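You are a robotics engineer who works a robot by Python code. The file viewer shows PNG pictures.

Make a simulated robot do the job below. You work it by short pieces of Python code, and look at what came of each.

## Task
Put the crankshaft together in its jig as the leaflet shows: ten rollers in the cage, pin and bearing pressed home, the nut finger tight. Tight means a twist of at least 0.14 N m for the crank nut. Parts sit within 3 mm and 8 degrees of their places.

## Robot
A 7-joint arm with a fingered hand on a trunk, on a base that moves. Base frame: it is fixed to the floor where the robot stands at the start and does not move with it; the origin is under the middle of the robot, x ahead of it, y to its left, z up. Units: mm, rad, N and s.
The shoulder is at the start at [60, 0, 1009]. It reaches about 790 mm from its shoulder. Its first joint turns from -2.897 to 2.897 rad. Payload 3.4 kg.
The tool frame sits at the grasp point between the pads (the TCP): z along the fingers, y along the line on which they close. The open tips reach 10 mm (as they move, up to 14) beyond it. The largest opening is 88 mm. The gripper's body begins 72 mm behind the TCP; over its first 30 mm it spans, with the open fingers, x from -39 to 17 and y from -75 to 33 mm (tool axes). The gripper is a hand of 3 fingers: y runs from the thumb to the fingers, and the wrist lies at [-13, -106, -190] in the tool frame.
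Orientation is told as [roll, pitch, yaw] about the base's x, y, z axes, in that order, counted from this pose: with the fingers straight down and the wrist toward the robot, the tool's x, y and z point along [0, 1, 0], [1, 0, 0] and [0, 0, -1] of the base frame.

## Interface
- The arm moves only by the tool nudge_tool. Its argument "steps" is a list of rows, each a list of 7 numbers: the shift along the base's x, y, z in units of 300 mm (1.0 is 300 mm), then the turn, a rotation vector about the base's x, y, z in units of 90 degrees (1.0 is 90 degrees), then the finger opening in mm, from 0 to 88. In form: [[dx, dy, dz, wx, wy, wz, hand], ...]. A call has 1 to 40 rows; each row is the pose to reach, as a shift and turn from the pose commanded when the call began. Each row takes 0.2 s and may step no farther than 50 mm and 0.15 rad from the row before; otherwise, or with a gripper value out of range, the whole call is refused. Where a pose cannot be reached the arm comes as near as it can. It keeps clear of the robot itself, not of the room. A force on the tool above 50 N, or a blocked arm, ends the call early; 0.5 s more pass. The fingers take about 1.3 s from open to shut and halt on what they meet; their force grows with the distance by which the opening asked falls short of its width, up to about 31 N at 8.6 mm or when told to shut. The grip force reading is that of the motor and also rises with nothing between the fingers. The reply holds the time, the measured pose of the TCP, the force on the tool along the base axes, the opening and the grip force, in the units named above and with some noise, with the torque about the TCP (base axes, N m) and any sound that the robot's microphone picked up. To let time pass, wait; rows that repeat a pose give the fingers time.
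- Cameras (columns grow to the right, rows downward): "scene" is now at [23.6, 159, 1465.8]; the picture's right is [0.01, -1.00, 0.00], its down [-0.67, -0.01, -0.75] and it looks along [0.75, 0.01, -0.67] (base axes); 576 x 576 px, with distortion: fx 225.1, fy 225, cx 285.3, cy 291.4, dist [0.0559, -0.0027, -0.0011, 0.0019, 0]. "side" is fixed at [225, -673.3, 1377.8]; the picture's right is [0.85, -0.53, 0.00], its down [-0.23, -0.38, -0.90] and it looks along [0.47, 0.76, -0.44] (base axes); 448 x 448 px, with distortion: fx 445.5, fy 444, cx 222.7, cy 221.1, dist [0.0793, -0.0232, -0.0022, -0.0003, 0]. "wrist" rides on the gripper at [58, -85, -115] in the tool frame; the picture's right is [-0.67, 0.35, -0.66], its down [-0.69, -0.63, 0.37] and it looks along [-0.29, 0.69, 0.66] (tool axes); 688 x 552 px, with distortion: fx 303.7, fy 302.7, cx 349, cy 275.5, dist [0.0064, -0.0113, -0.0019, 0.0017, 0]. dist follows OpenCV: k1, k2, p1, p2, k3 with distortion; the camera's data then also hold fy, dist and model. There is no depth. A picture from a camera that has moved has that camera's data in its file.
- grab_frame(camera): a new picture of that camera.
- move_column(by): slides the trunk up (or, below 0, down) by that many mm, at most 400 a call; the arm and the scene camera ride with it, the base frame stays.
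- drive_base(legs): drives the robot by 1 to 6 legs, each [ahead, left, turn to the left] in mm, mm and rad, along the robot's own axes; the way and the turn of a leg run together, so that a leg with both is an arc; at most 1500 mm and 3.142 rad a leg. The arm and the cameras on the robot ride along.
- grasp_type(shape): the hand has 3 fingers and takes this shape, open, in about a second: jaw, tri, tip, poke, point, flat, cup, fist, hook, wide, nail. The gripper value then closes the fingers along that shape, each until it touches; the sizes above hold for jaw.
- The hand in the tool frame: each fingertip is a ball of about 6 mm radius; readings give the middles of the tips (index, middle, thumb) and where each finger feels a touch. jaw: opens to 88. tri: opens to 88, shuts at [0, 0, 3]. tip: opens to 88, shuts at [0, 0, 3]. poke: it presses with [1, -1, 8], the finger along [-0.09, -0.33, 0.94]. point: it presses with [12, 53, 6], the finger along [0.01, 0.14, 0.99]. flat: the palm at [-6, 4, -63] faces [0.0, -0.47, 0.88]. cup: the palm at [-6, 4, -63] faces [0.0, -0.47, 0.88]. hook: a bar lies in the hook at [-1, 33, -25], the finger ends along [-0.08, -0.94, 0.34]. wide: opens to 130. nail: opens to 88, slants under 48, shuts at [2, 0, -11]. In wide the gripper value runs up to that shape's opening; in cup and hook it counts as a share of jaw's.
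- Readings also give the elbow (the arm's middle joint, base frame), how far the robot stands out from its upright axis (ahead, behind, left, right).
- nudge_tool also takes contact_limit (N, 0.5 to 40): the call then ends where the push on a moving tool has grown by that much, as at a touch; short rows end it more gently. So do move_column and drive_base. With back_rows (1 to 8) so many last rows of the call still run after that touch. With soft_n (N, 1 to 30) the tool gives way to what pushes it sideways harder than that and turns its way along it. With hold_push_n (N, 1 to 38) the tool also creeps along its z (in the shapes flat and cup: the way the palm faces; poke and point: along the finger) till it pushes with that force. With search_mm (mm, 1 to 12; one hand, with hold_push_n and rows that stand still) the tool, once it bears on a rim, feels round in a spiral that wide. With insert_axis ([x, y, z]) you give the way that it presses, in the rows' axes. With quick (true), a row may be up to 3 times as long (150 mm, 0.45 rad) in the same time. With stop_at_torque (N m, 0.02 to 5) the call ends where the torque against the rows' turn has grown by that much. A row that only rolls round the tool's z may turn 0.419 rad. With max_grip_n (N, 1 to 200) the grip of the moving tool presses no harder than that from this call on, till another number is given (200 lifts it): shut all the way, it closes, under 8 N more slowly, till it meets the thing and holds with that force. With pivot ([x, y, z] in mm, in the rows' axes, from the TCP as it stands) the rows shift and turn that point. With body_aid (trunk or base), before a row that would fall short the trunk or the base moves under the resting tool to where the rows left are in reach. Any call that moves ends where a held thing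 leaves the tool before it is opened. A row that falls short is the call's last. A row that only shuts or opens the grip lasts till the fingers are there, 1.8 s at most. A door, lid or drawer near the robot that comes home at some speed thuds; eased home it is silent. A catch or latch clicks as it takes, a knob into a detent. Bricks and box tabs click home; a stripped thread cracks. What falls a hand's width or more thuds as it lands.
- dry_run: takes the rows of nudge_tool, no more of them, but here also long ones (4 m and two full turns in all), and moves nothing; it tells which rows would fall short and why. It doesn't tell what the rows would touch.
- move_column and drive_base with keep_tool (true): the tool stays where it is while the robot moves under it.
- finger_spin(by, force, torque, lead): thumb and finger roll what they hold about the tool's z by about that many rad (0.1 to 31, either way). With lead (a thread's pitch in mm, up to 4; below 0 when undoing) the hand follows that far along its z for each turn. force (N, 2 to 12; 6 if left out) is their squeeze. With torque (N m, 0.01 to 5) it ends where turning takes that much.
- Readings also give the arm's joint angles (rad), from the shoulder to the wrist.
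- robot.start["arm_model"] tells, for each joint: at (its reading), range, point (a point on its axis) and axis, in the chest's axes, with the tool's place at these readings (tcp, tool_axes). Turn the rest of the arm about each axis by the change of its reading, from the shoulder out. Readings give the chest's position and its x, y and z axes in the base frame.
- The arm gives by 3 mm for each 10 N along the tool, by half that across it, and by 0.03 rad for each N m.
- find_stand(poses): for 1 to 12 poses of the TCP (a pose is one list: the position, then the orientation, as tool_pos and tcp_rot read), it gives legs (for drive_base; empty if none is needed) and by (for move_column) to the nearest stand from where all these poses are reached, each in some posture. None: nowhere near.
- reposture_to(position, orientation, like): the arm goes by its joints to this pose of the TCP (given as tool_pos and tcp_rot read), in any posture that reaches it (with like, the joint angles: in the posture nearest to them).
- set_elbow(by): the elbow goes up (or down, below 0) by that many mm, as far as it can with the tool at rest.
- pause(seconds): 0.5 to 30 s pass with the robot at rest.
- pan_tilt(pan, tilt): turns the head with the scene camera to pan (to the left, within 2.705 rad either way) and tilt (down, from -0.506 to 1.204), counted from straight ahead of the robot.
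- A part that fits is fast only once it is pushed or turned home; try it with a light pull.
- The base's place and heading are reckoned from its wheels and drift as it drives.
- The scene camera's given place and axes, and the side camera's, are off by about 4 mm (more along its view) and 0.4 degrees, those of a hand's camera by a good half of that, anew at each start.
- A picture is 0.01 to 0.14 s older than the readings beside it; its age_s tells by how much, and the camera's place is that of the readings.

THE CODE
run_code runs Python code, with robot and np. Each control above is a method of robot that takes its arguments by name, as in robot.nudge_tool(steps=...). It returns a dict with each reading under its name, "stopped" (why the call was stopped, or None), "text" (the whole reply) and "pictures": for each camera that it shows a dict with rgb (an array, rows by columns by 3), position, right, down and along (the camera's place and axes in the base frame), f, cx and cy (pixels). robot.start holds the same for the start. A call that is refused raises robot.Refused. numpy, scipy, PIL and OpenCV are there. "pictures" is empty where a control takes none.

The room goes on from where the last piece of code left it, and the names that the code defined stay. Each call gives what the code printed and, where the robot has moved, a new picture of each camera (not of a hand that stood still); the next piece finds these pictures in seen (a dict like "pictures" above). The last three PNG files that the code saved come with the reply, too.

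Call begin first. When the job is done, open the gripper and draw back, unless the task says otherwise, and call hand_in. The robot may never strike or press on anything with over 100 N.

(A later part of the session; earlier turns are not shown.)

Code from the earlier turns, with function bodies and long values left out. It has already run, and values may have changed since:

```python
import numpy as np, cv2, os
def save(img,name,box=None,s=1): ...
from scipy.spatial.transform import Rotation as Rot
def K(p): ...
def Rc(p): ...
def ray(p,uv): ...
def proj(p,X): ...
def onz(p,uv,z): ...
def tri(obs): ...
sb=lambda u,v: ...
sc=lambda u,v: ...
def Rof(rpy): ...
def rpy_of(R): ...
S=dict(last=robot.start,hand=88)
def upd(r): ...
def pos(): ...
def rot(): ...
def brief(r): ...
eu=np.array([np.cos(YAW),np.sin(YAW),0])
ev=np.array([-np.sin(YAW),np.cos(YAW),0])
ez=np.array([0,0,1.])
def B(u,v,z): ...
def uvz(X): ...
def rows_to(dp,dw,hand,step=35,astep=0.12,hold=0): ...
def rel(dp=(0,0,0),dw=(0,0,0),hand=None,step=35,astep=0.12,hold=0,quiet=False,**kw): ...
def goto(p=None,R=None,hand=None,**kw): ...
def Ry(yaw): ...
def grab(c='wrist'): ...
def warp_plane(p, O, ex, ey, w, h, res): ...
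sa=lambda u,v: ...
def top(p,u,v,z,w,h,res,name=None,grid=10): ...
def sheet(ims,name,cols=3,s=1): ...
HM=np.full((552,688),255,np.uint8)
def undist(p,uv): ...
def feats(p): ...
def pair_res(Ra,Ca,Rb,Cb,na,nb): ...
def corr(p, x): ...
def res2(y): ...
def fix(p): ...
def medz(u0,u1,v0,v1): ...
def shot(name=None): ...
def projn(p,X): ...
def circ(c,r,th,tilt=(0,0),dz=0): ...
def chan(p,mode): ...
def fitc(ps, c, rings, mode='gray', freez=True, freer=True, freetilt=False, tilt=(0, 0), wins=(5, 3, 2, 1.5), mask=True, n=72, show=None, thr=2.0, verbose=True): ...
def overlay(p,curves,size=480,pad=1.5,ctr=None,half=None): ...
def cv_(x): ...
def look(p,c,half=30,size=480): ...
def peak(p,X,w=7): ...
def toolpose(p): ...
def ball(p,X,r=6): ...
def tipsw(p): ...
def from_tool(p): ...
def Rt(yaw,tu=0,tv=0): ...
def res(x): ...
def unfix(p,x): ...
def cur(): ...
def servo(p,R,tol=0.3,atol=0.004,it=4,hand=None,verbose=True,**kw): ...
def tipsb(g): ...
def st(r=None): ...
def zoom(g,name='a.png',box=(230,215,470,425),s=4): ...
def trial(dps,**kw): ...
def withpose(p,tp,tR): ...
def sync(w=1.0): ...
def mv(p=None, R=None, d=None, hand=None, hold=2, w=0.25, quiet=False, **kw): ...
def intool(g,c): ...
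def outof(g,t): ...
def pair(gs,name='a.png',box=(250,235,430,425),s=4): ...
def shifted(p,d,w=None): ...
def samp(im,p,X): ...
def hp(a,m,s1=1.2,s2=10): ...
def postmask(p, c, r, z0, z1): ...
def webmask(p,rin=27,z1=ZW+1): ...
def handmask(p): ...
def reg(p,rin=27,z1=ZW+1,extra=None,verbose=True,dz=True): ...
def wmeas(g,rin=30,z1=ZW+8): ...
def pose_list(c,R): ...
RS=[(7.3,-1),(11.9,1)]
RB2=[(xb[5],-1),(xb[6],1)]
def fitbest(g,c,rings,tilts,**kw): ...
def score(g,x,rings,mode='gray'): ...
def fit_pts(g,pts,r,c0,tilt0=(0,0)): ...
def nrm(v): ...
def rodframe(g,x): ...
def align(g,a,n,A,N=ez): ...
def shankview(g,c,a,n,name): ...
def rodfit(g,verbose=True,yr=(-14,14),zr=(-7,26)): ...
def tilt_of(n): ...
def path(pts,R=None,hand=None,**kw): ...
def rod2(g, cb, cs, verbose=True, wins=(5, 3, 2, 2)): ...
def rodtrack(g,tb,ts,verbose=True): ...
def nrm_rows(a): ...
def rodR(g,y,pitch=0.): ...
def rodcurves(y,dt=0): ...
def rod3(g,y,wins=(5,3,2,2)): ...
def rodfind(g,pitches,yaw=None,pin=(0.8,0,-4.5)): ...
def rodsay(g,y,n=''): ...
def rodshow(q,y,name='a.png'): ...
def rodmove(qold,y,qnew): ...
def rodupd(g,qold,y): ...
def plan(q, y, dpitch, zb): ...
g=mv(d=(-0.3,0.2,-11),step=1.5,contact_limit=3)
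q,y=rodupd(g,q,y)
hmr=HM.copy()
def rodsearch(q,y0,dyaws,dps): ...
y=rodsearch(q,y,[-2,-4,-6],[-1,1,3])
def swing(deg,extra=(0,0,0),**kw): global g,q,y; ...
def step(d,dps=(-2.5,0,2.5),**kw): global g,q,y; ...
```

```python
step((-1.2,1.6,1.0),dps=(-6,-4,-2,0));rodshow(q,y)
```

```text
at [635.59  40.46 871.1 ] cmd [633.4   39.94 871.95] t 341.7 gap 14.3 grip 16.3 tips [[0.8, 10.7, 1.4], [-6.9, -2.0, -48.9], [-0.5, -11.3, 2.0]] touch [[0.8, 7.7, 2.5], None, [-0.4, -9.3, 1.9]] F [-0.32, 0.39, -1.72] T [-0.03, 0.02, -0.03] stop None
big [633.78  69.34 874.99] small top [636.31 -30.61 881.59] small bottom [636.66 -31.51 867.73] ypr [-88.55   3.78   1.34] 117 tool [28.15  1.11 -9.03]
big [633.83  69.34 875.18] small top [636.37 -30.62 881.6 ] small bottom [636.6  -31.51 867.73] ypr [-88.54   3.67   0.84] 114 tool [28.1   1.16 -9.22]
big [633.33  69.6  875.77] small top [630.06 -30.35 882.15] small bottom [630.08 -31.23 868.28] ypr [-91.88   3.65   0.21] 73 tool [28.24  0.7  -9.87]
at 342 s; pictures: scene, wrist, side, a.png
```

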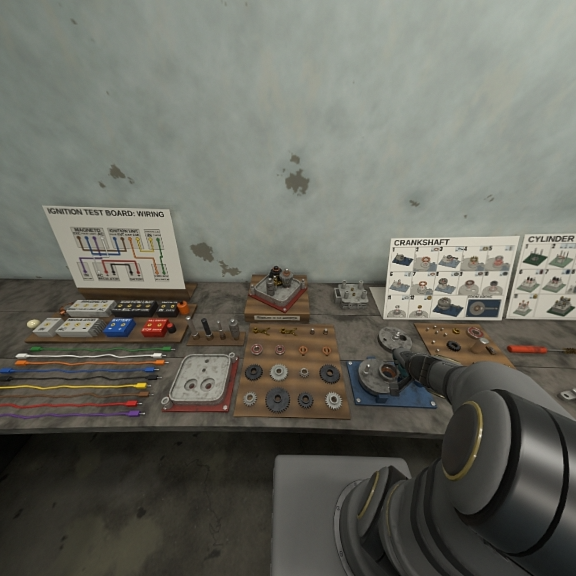

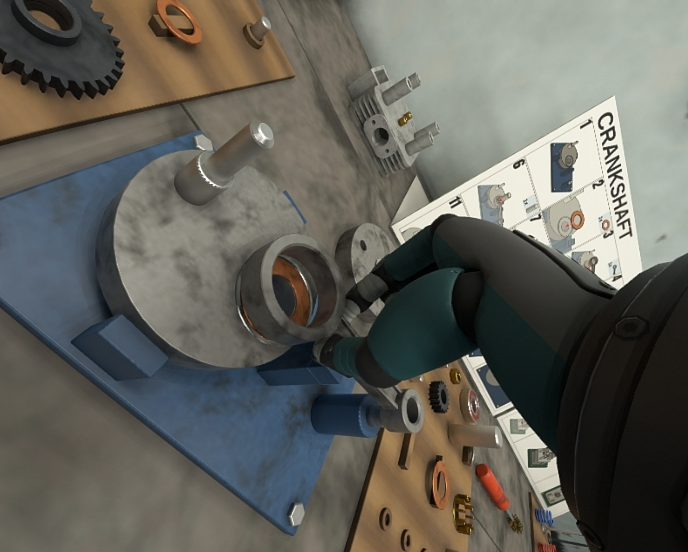

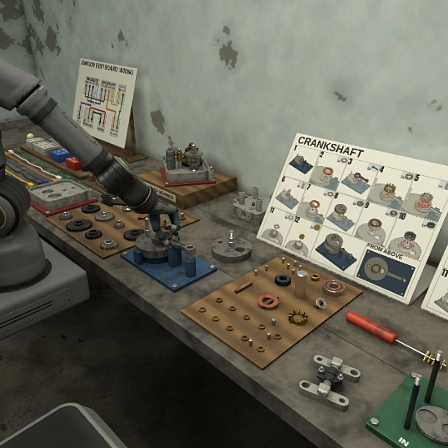

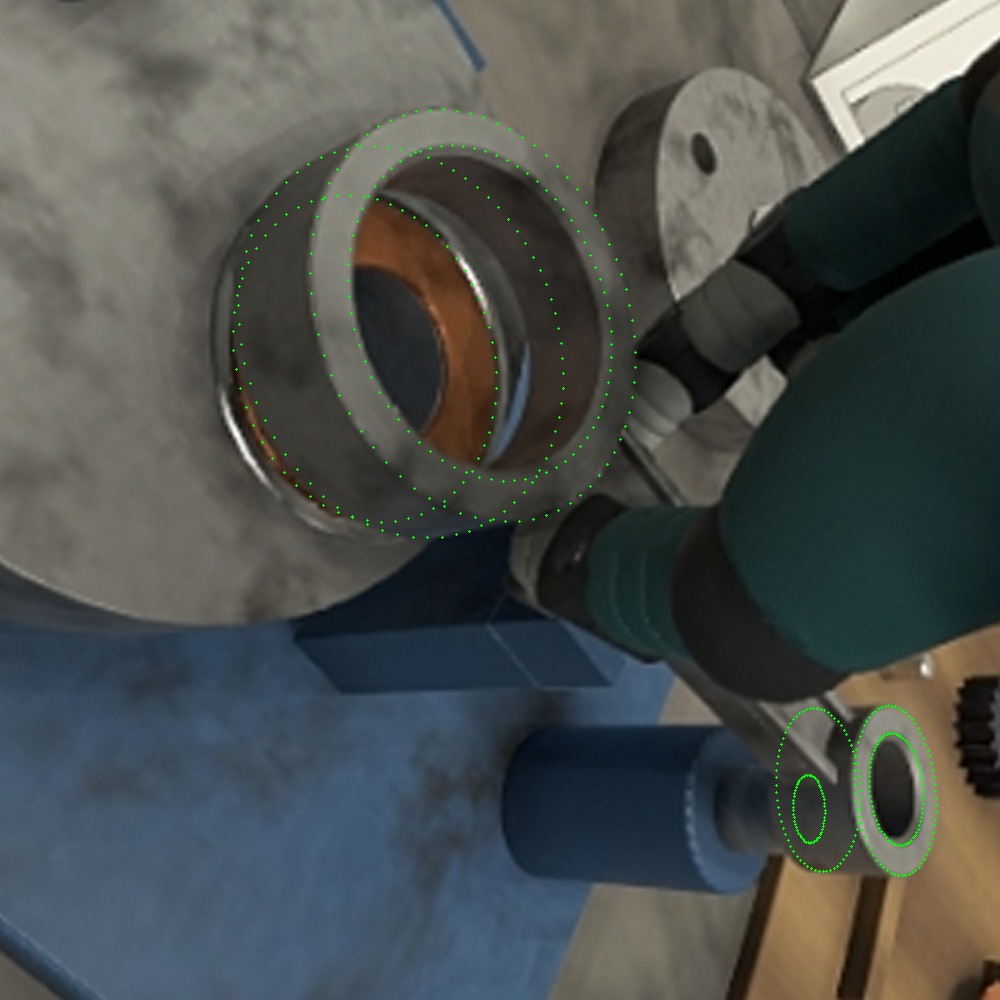

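```python
swing(-1.5,(0.2,-0.9,0.0));rodshow(q,y)
```

```text
at [632.69  39.55 870.41] cmd [632.66  39.01 871.64] t 342.9 gap 14.3 grip 16.0 tips [[0.8, 10.7, 1.4], [-6.9, -2.0, -48.9], [-0.5, -11.3, 2.0]] touch [[1.2, 8.4, 1.5], None, [0.1, -9.1, 2.3]] F [-0.19, 0.31, -1.8] T [0.0, -0.01, -0.04] stop None
big [632.17  68.24 874.41] small top [636.53 -31.62 881.42] small bottom [636.67 -32.59 867.55] ypr [-87.5    4.01   0.42] 115 tool [27.9   0.19 -8.87]
big [631.66  68.35 874.82] small top [636.46 -31.52 881.5 ] small bottom [636.62 -32.44 867.63] ypr [-87.25   3.82   0.48] 110 tool [27.92 -0.31 -9.31]
big [631.57  68.34 874.75] small top [636.45 -31.52 881.49] small bottom [636.71 -32.44 867.63] ypr [-87.2    3.86   0.85] 107 tool [27.93 -0.39 -9.25]
at 343 s; pictures: scene, wrist, side, a.png
```

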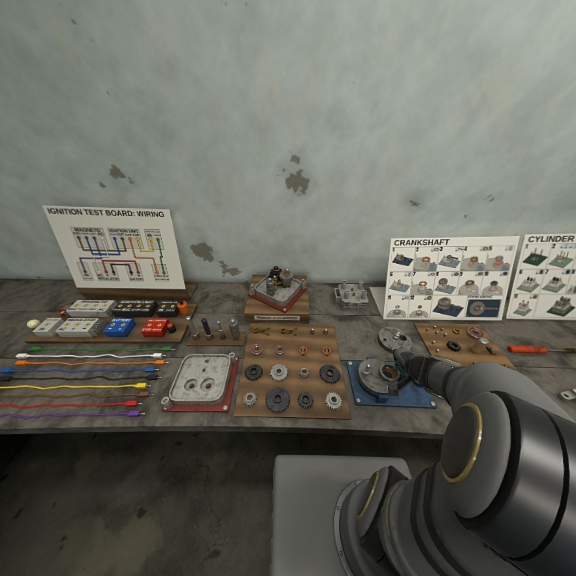

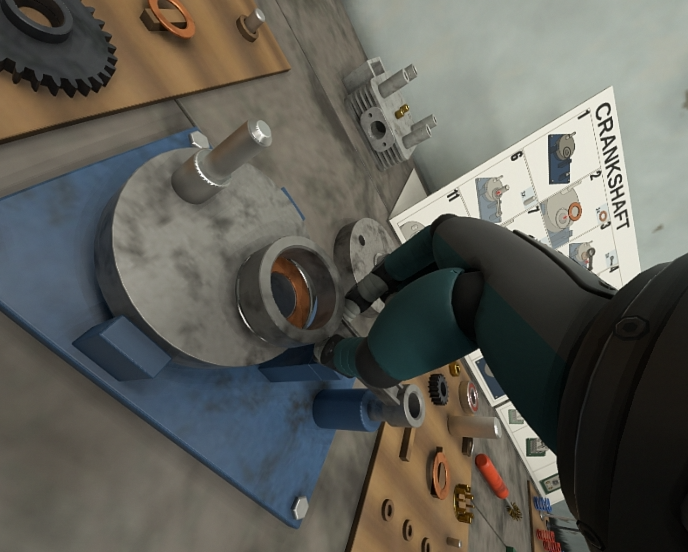

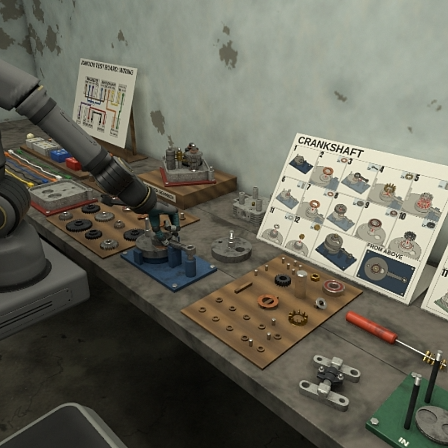

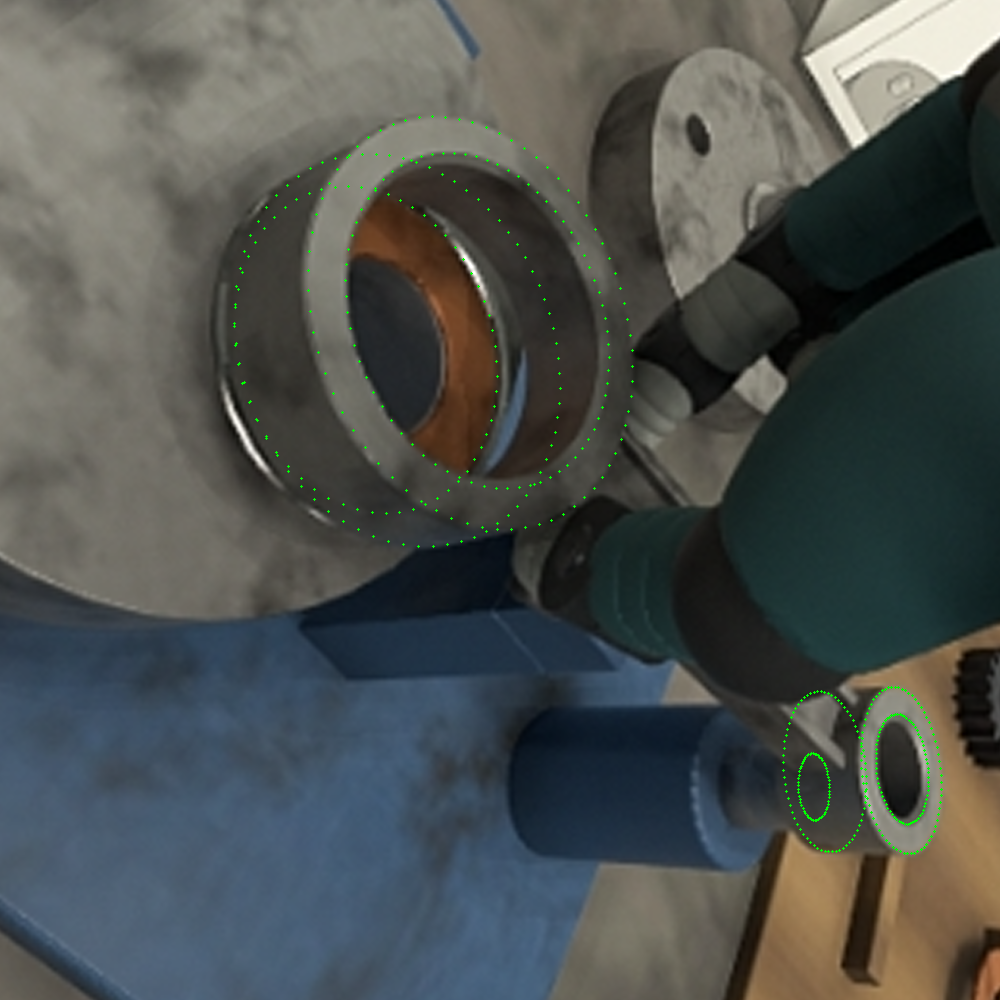

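```python
swing(-1.5,(1.8,0,2.5));rodshow(q,y)
```

```text
at [633.61  40.42 872.74] cmd [633.58  39.16 873.82] t 344.0 gap 14.3 grip 15.8 tips [[0.8, 10.7, 1.4], [-6.9, -2.0, -48.9], [-0.5, -11.3, 2.0]] touch [[0.7, 7.9, 2.0], None, [0.3, -9.1, 2.7]] F [-0.01, -0.07, -2.06] T [-0.01, -0.01, -0.01] stop None
big [634.25  68.18 877.71] small top [634.08 -32.   879.84] small bottom [634.47 -32.29 865.95] ypr [-90.09   1.22   1.6 ] 126 tool [ 27.68   0.33 -10.39]
big [634.2   68.2  877.76] small top [634.06 -31.97 879.86] small bottom [634.45 -32.27 865.97] ypr [-90.08   1.2    1.59] 124 tool [ 27.7    0.29 -10.45]
big [634.26  68.18 877.7 ] small top [634.06 -32.   879.84] small bottom [634.45 -32.3  865.95] ypr [-90.11   1.22   1.57] 124 tool [ 27.68   0.34 -10.38]
at 344 s; pictures: scene, wrist, side, a.png
```

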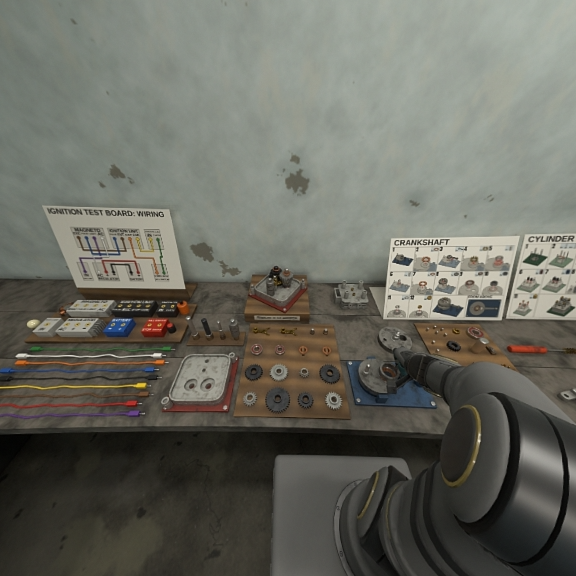

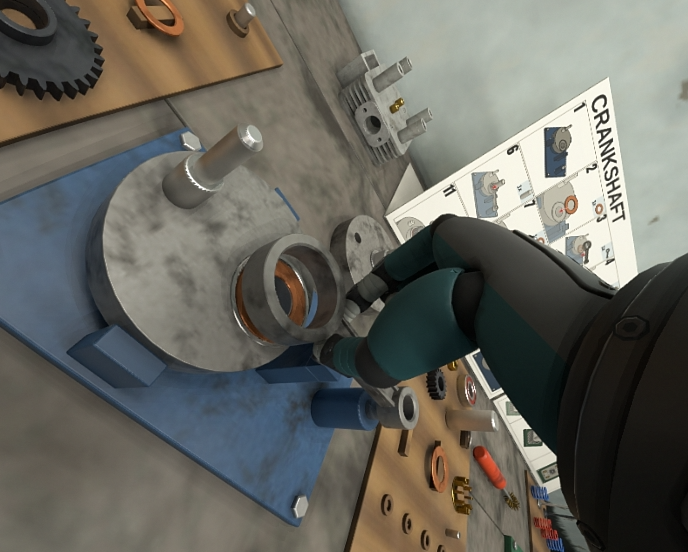

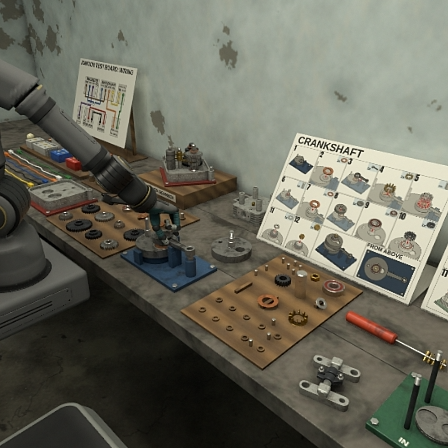

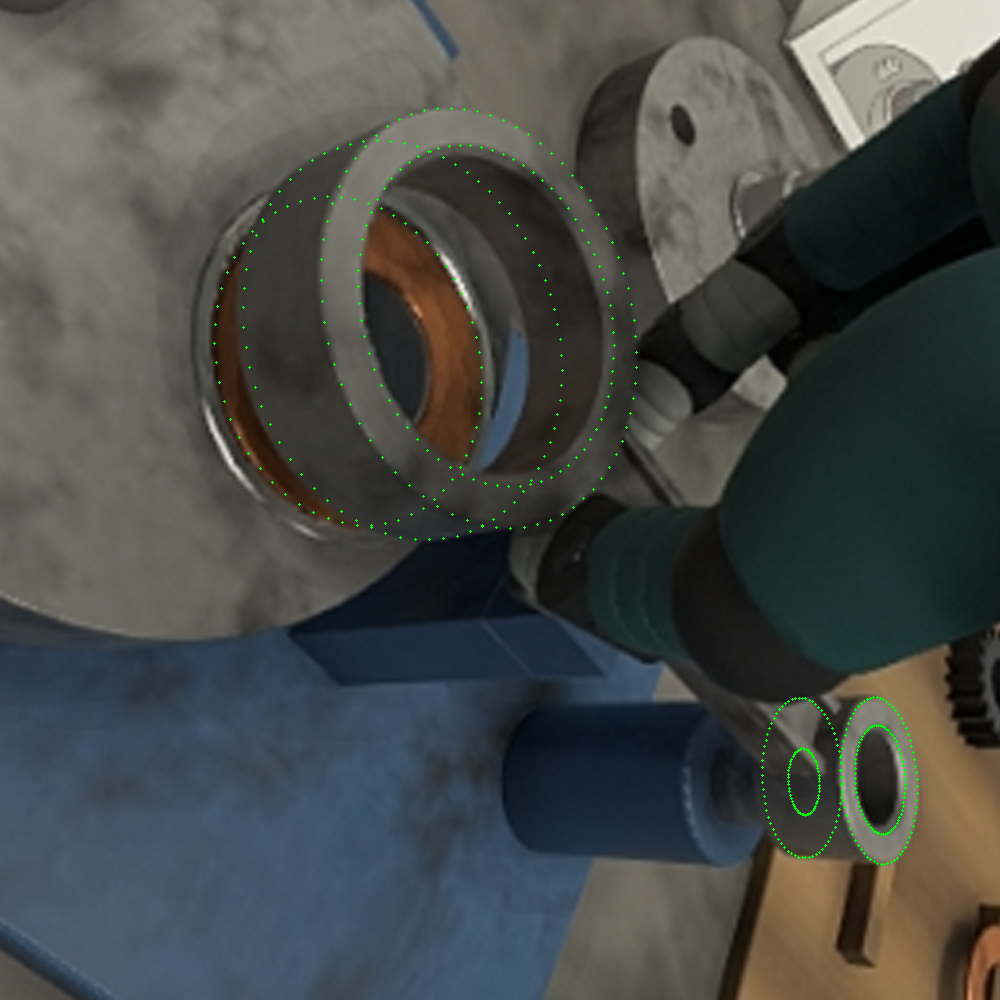

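```python
g=mv(d=(-0.3,0,-3),R=Rot.from_rotvec(0.09*eu).as_matrix()@S['cR'],step=1,astep=0.02)
qn=reg(g,31,y[2]+3,verbose=False);y=rodsearch(qn,rodmove(q,y,qn),[-1.5,0,1.5],[0,2.5,5,7.5]);q=qn;rodshow(q,y)
```

```text
at [631.85  38.77 870.42] cmd [633.17  38.83 870.74] t 345.7 gap 14.3 grip 15.8 tips [[0.8, 10.7, 1.4], [-6.9, -2.0, -48.9], [-0.5, -11.3, 2.0]] touch [[0.9, 8.0, 2.2], None, [0.5, -8.7, 1.9]] F [0.26, -0.18, -1.52] T [0.01, -0.02, 0.0] stop None
big [634.39  66.87 876.86] small top [633.96 -33.25 873.02] small bottom [634.15 -32.72 859.13] ypr [-90.24  -2.19   0.77] 114 tool [27.89  0.67 -9.45]
big [634.46  66.83 876.75] small top [633.99 -33.3  872.98] small bottom [634.19 -32.78 859.09] ypr [-90.27  -2.16   0.79] 113 tool [27.86  0.74 -9.34]
big [634.04  66.89 876.78] small top [633.89 -33.24 873.01] small bottom [634.27 -32.71 859.12] ypr [-90.09  -2.15   1.57] 110 tool [27.92  0.32 -9.38]
at 346 s; pictures: scene, wrist, side, a.png
```

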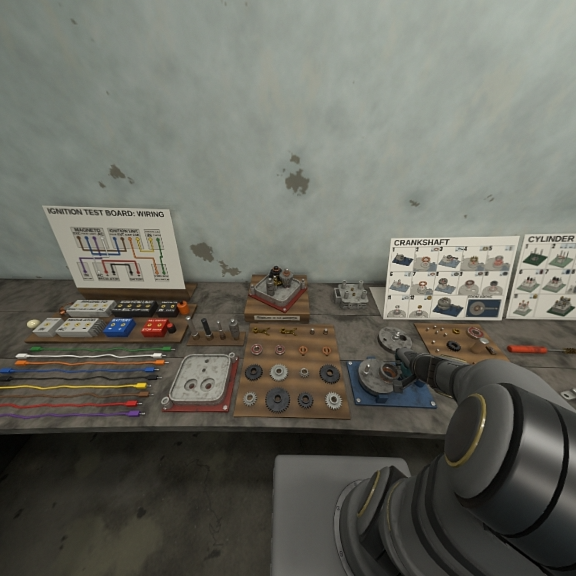

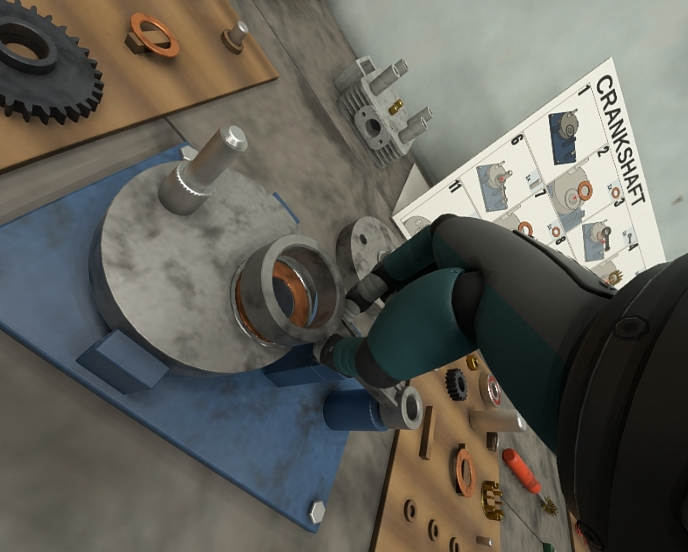

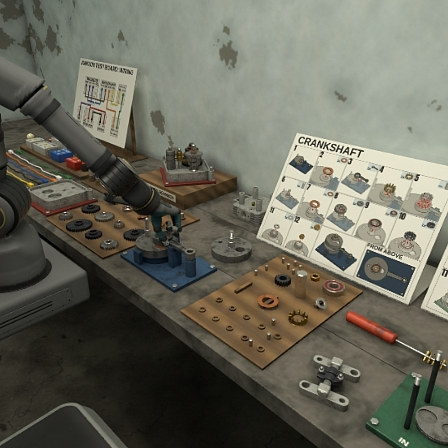

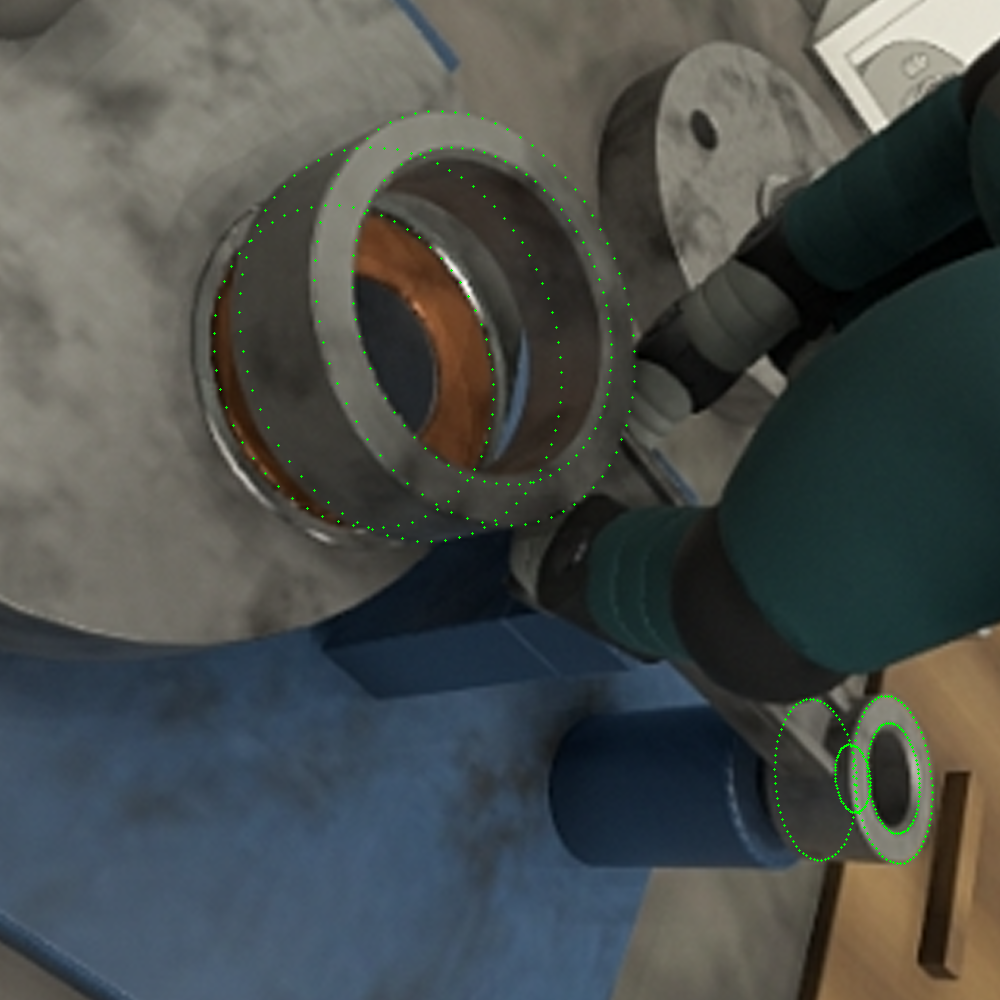

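```python
step((0.2,0.3,-11),dps=(-2,0,2),contact_limit=4);rodshow(q,y)
```

```text
at [633.24  37.78 863.38] cmd [633.5   38.09 863.03] t 348.7 gap 14.6 grip 16.2 tips [[0.8, 10.7, 1.4], [-6.9, -2.0, -48.9], [-0.5, -11.3, 2.0]] touch [[1.3, 8.7, 2.4], None, [-0.8, -9.4, 1.5]] F [-0.3, -2.4, -1.2] T [-0.02, 0.01, -0.01] stop stopped in row 13: the force on the tool changed by as much as was asked; the commanded pose now lies on the row's line, as far along as the tool got
big [635.95  67.27 866.89] small top [634.27 -32.91 867.3 ] small bottom [634.49 -32.97 853.4 ] ypr [-90.96   0.24   0.91] 124 tool [27.98  1.49 -7.65]
big [636.01  67.26 866.83] small top [634.27 -32.93 867.29] small bottom [634.49 -33.   853.4 ] ypr [-90.99   0.27   0.91] 121 tool [27.97  1.55 -7.59]
big [635.99  67.27 866.85] small top [634.26 -32.92 867.3 ] small bottom [634.49 -32.98 853.41] ypr [-90.99   0.26   0.93] 120 tool [27.98  1.53 -7.61]
at 349 s; pictures: scene, wrist, side, a.png
```

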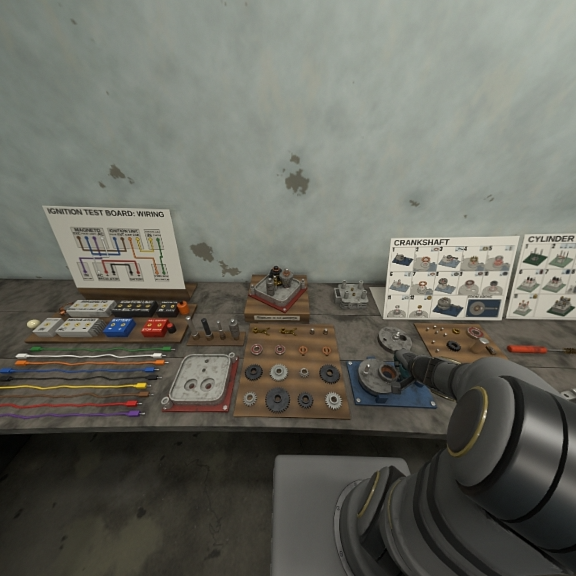

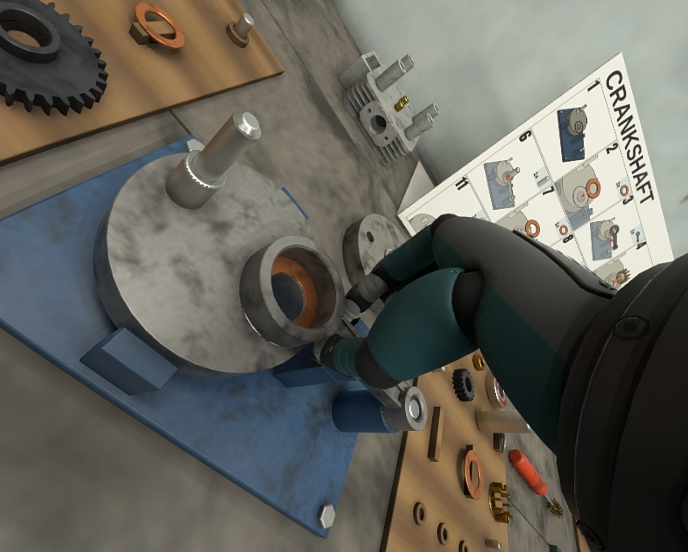

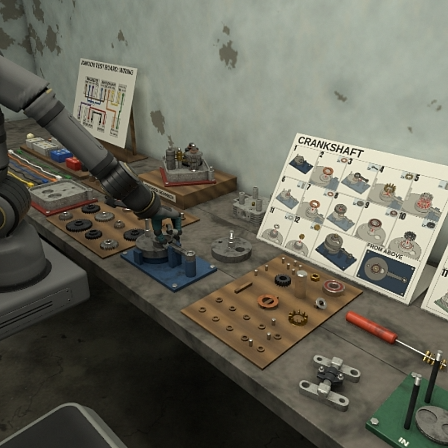

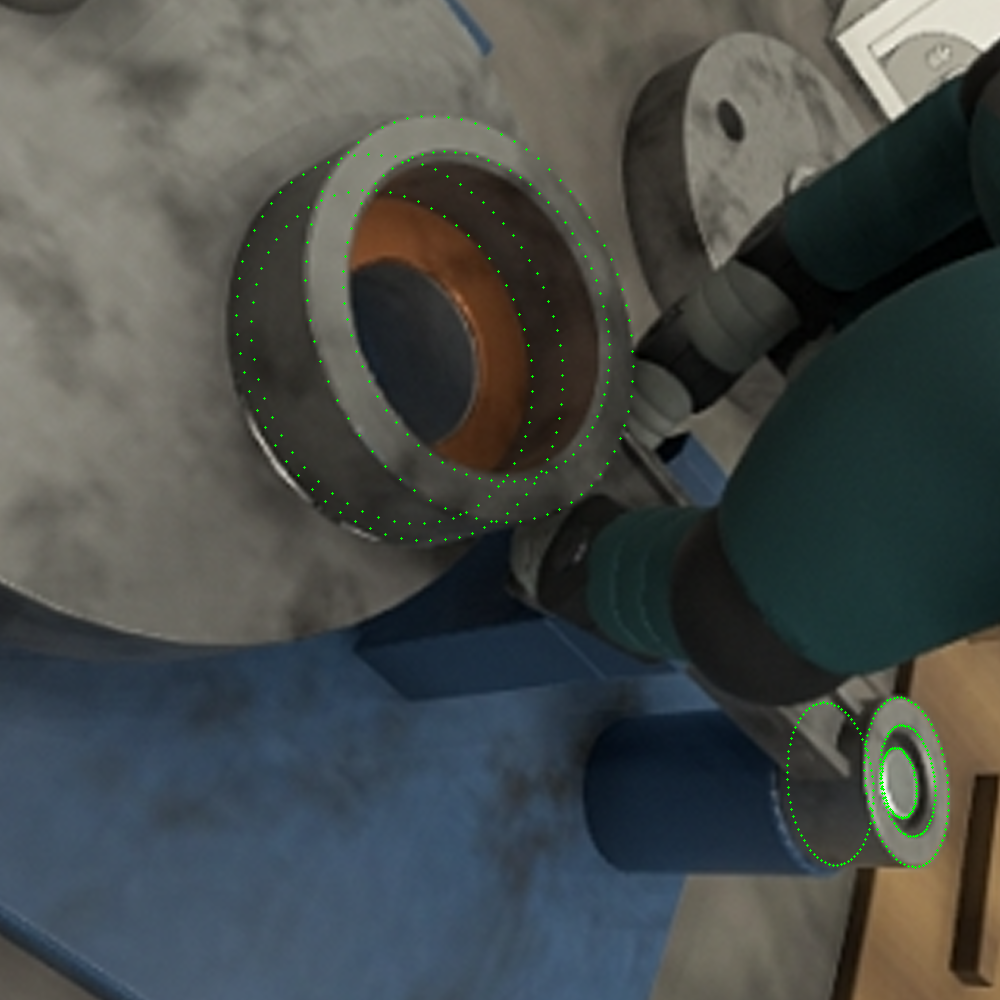

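```python
step((-1.3,-0.3,-0.5),dps=(0,))
g=mv(hand=20,hold=3);g=mv(hand=28)
g=mv(d=(0,0.5,30),step=5)
g=mv((690,20,925),Ry(0.3),hand=50)
q=reg(g,27,867);J1=q
x=fitc([q],(634.5,67.4,866.5),RB2,freez=False,wins=(6,4,2,2));x_=fitc([q],(634,67.4,852.1),[(12.3,-1,0,'far')],mode='red',freez=False,freer=False)
x2=fitc([q],(633.5,-32.4,866.5),RS,freez=False)
top(q,634,40,866.5,130,80,9,'a.png')
```

```text
at [633.07  38.89 860.79] cmd [632.34  37.95 862.17] t 349.6 gap 14.6 grip 15.1 tips [[0.8, 10.7, 1.4], [-6.9, -2.0, -48.9], [-0.5, -11.3, 2.0]] touch [[1.8, 8.2, 2.4], None, [-0.4, -7.9, 1.8]] F [1.4, -1.58, 0.11] T [-0.02, 0.01, -0.01] stop None
big [634.64  67.2  866.61] small top [634.13 -33.   866.93] small bottom [634.35 -33.04 853.04] ypr [-90.29   0.19   0.91] 117 tool [27.99  1.47 -7.67]
big [634.63  67.21 866.61] small top [634.15 -32.99 866.93] small bottom [634.37 -33.04 853.03] ypr [-90.27   0.18   0.92] 115 tool [28.    1.46 -7.67]
big [634.68  67.17 866.54] small top [634.12 -33.03 866.91] small bottom [634.35 -33.09 853.02] ypr [-90.32   0.21   0.96] 111 tool [27.97  1.5  -7.6 ]
at [632.76  39.26 860.81] cmd [632.38  38.17 861.92] t 351.0 gap 19.1 grip 0.1 tips [[0.8, 13.8, 2.9], [-6.9, -2.0, -48.9], [0.0, -15.1, 2.0]] touch None F [0.48, -0.52, 0.22] T [-0.01, 0.0, 0.0] stop None
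at [632.76  39.25 860.82] cmd [632.39  38.33 861.74] t 352.0 gap 29.8 grip 0.2 tips [[0.1, 19.7, 2.9], [-6.9, -4.2, -39.7], [-0.7, -20.4, 1.8]] touch None F [0.34, -0.14, -0.22] T [0.02, 0.02, 0.01] stop None
at [631.52  39.25 890.8 ] cmd [632.13  38.84 891.68] t 354.2 gap 29.8 grip 0.1 tips [[0.1, 19.7, 2.9], [-6.9, -4.2, -39.7], [-0.7, -20.4, 1.8]] touch None F [-0.07, 0.12, 0.22] T [0.01, -0.03, -0.01] stop None
at [688.72  18.37 923.62] cmd [689.7   19.64 924.75] t 355.3 gap 47.1 grip 0.0 tips [[0.5, 31.0, 2.8], [-6.9, -4.2, -39.7], [0.5, -31.0, 2.0]] touch None F [0.64, 0.43, 0.33] T [0.01, -0.04, 0.01] stop None
reg [1.91 0.8  0.59 0.32 1.11] n 13801 corr 0.94
c [633.97  67.97 866.5 ] tilt [0. 0.] dia [41.25 50.27] n 143 med 0.13
c [634.    67.35 852.1 ] tilt [0. 0.] dia [24.6] n 36 med 0.11
c [634.18 -32.5  866.5 ] tilt [0. 0.] dia [15.91 23.48] n 133 med 0.20
at 355 s; pictures: scene, wrist, side, a.png
```

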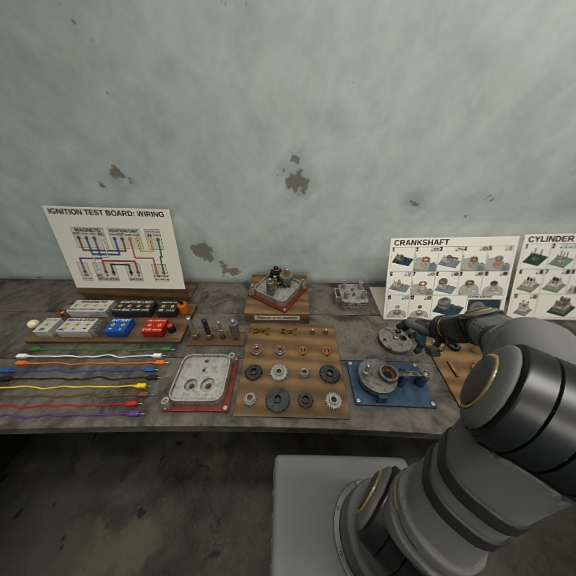

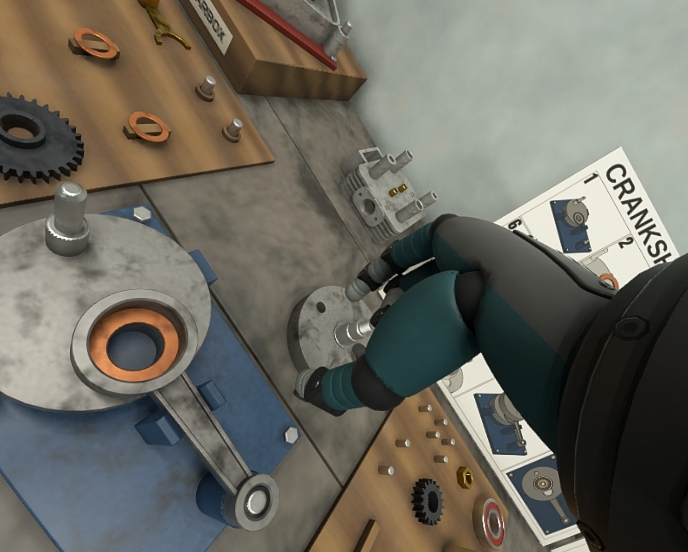

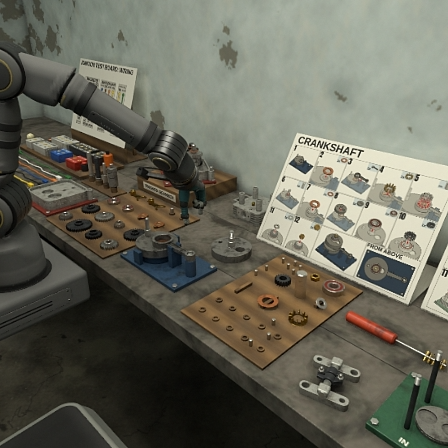

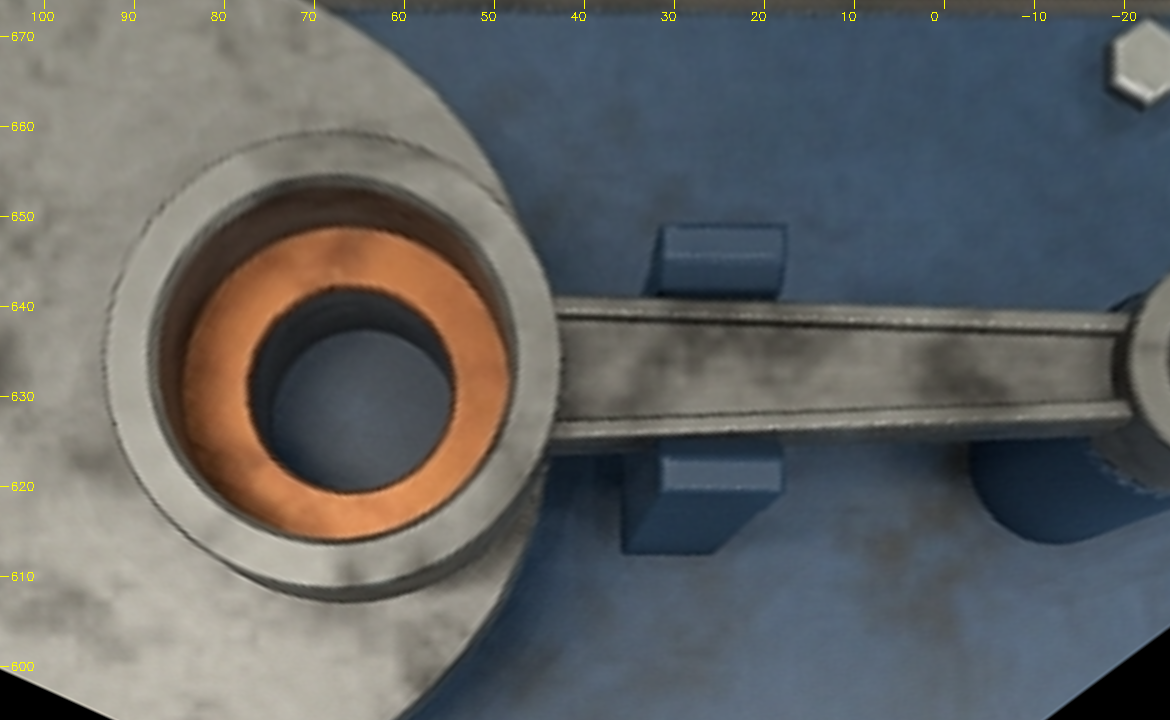

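```python
g=mv((700,20,945),Ry(0))
r=upd(robot.drive_base(legs=[[-75,0,0],[0,-230,0]]));print(r['stopped'],uvz(r['chest position']),r['robot x, y, heading'])
g=sync()
CG=[]
for c,yw in [((750,-350,880),0.0),((690,-345,860),0.0),((660,-320,850),-0.5),((720,-335,880),0.5)]:
    CG.append(mv(c,Ry(yw),hand=60))
sheet([look(p,(679.5,-302,810),75,600) for p in CG],'a.png',2)
```

```text
at [700.96  20.93 944.95] cmd [700.1   20.2  944.93] t 356.5 gap 47.1 grip 0.1 tips [[0.5, 31.0, 2.8], [-6.9, -4.2, -39.7], [0.5, -31.0, 2.0]] touch None F [0.47, 0.14, 0.03] T [-0.03, -0.04, 0.0] stop None
None [ 194.62  -40.24 1007.4 ] [198.4, 5.2, 0.224]
at [ 752.   -348.17  880.11] cmd [ 750.63 -349.69  880.05] t 361.1 gap 55.0 grip 0.0 tips [[-0.2, 35.0, 3.2], [-6.9, -4.2, -39.7], [-1.2, -36.4, 1.4]] touch None F [0.54, 0.0, 0.06] T [0.01, 0.0, 0.01] stop None
at [ 688.94 -343.69  861.59] cmd [ 690.   -344.72  860.35] t 362.0 gap 55.0 grip 0.0 tips [[-0.2, 35.0, 3.2], [-6.9, -4.2, -39.7], [-1.2, -36.4, 1.4]] touch None F [-0.48, 0.25, -0.15] T [-0.01, -0.01, 0.0] stop None
at [ 661.06 -318.8   850.34] cmd [ 660.39 -319.73  850.08] t 363.5 gap 55.0 grip 0.0 tips [[-0.2, 35.0, 3.2], [-6.9, -4.2, -39.7], [-1.2, -36.4, 1.4]] touch None F [-0.47, -0.73, -0.04] T [0.0, 0.0, -0.03] stop None
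at [ 719.66 -336.58  878.16] cmd [ 719.99 -335.42  879.74] t 365.8 gap 55.0 grip 0.0 tips [[-0.2, 35.0, 3.2], [-6.9, -4.2, -39.7], [-1.2, -36.4, 1.4]] touch None F [-0.03, 0.11, -0.03] T [0.05, 0.0, 0.02] stop None
at 366 s; pictures: scene, wrist, side, a.png
```

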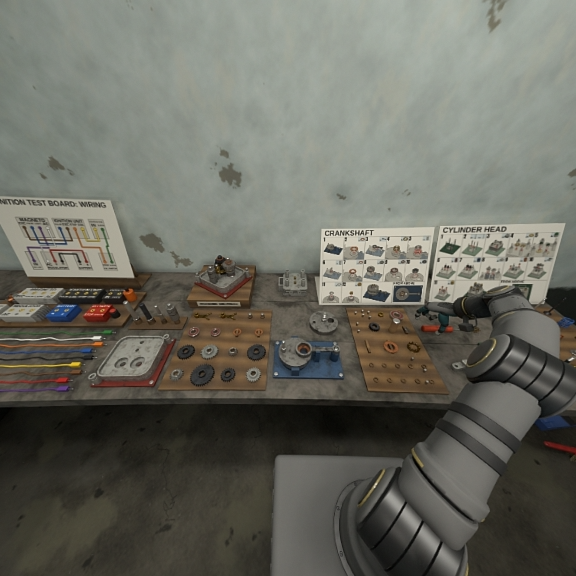

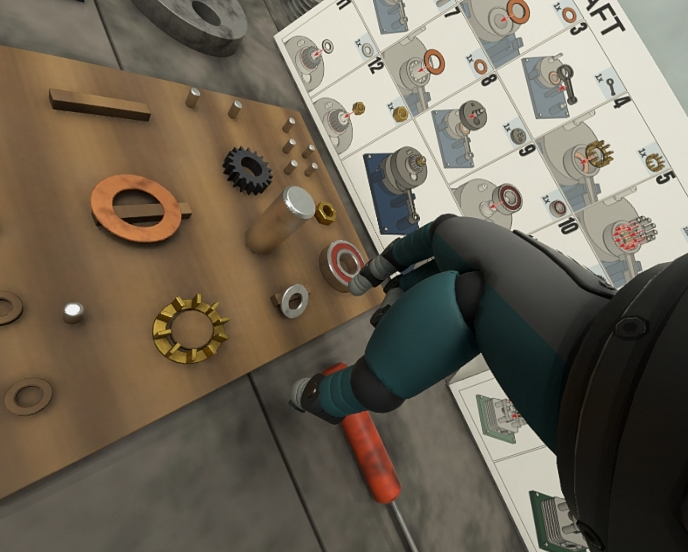

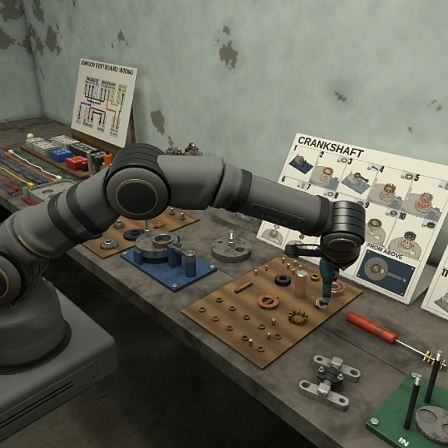

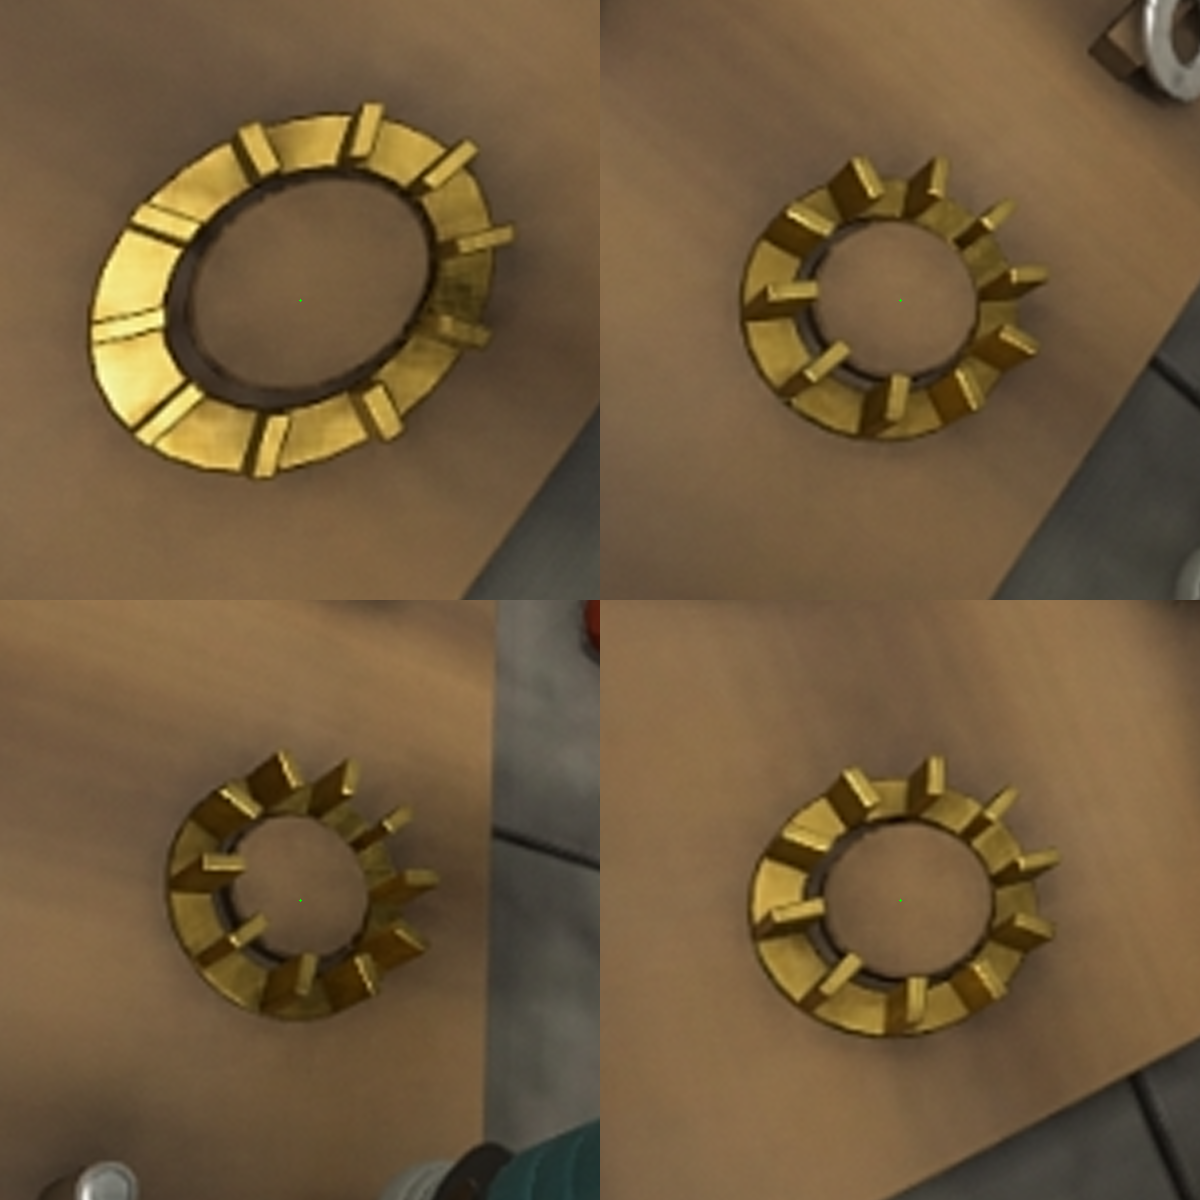

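```python
for p in CG: xc=fitc([p],(679.5,-302,807),[(18.4,1,0,'near')],mode='yel',freez=False,wins=(6,4,2,2))
def cagecurves(c,ph,h=9.,r0=12.6,r1=18.4,w=0.8,tilt=(0,0),dense=6):
    Rt_=Rot.from_rotvec(tilt[0]*eu+tilt[1]*ev).as_matrix();out=[]
    for k in range(10):
        a=ph+k*np.pi/5;d=np.cos(a)*eu+np.sin(a)*ev;n=np.cross(ez,d)
        for s in (-1,1): out.append(B(*c)+np.array([r*d+s*w*n+h*ez for r in np.linspace(r0,r1,dense)])@Rt_.T)
    return out
ims=[]
for p in CG:
    x=fitc([p],(679.5,-302,807),[(18.4,1,0,'near')],mode='yel',freez=False,freer=False,wins=(6,4,2,2),verbose=False)
    ims.append(top(p,x[0],x[1],816,50,50,12,grid=5))
sheet(ims,'a.png',2)
```

```text
c [ 681.43 -301.59  807.  ] tilt [0. 0.] dia [37.71] n 36 med 0.19
c [ 679.56 -301.53  807.  ] tilt [0. 0.] dia [37.61] n 36 med 0.13
c [ 681.06 -301.71  807.  ] tilt [0. 0.] dia [37.07] n 35 med 0.24
c [ 680.71 -302.11  807.  ] tilt [0. 0.] dia [37.24] n 34 med 0.14
at 366 s; pictures: a.png
```

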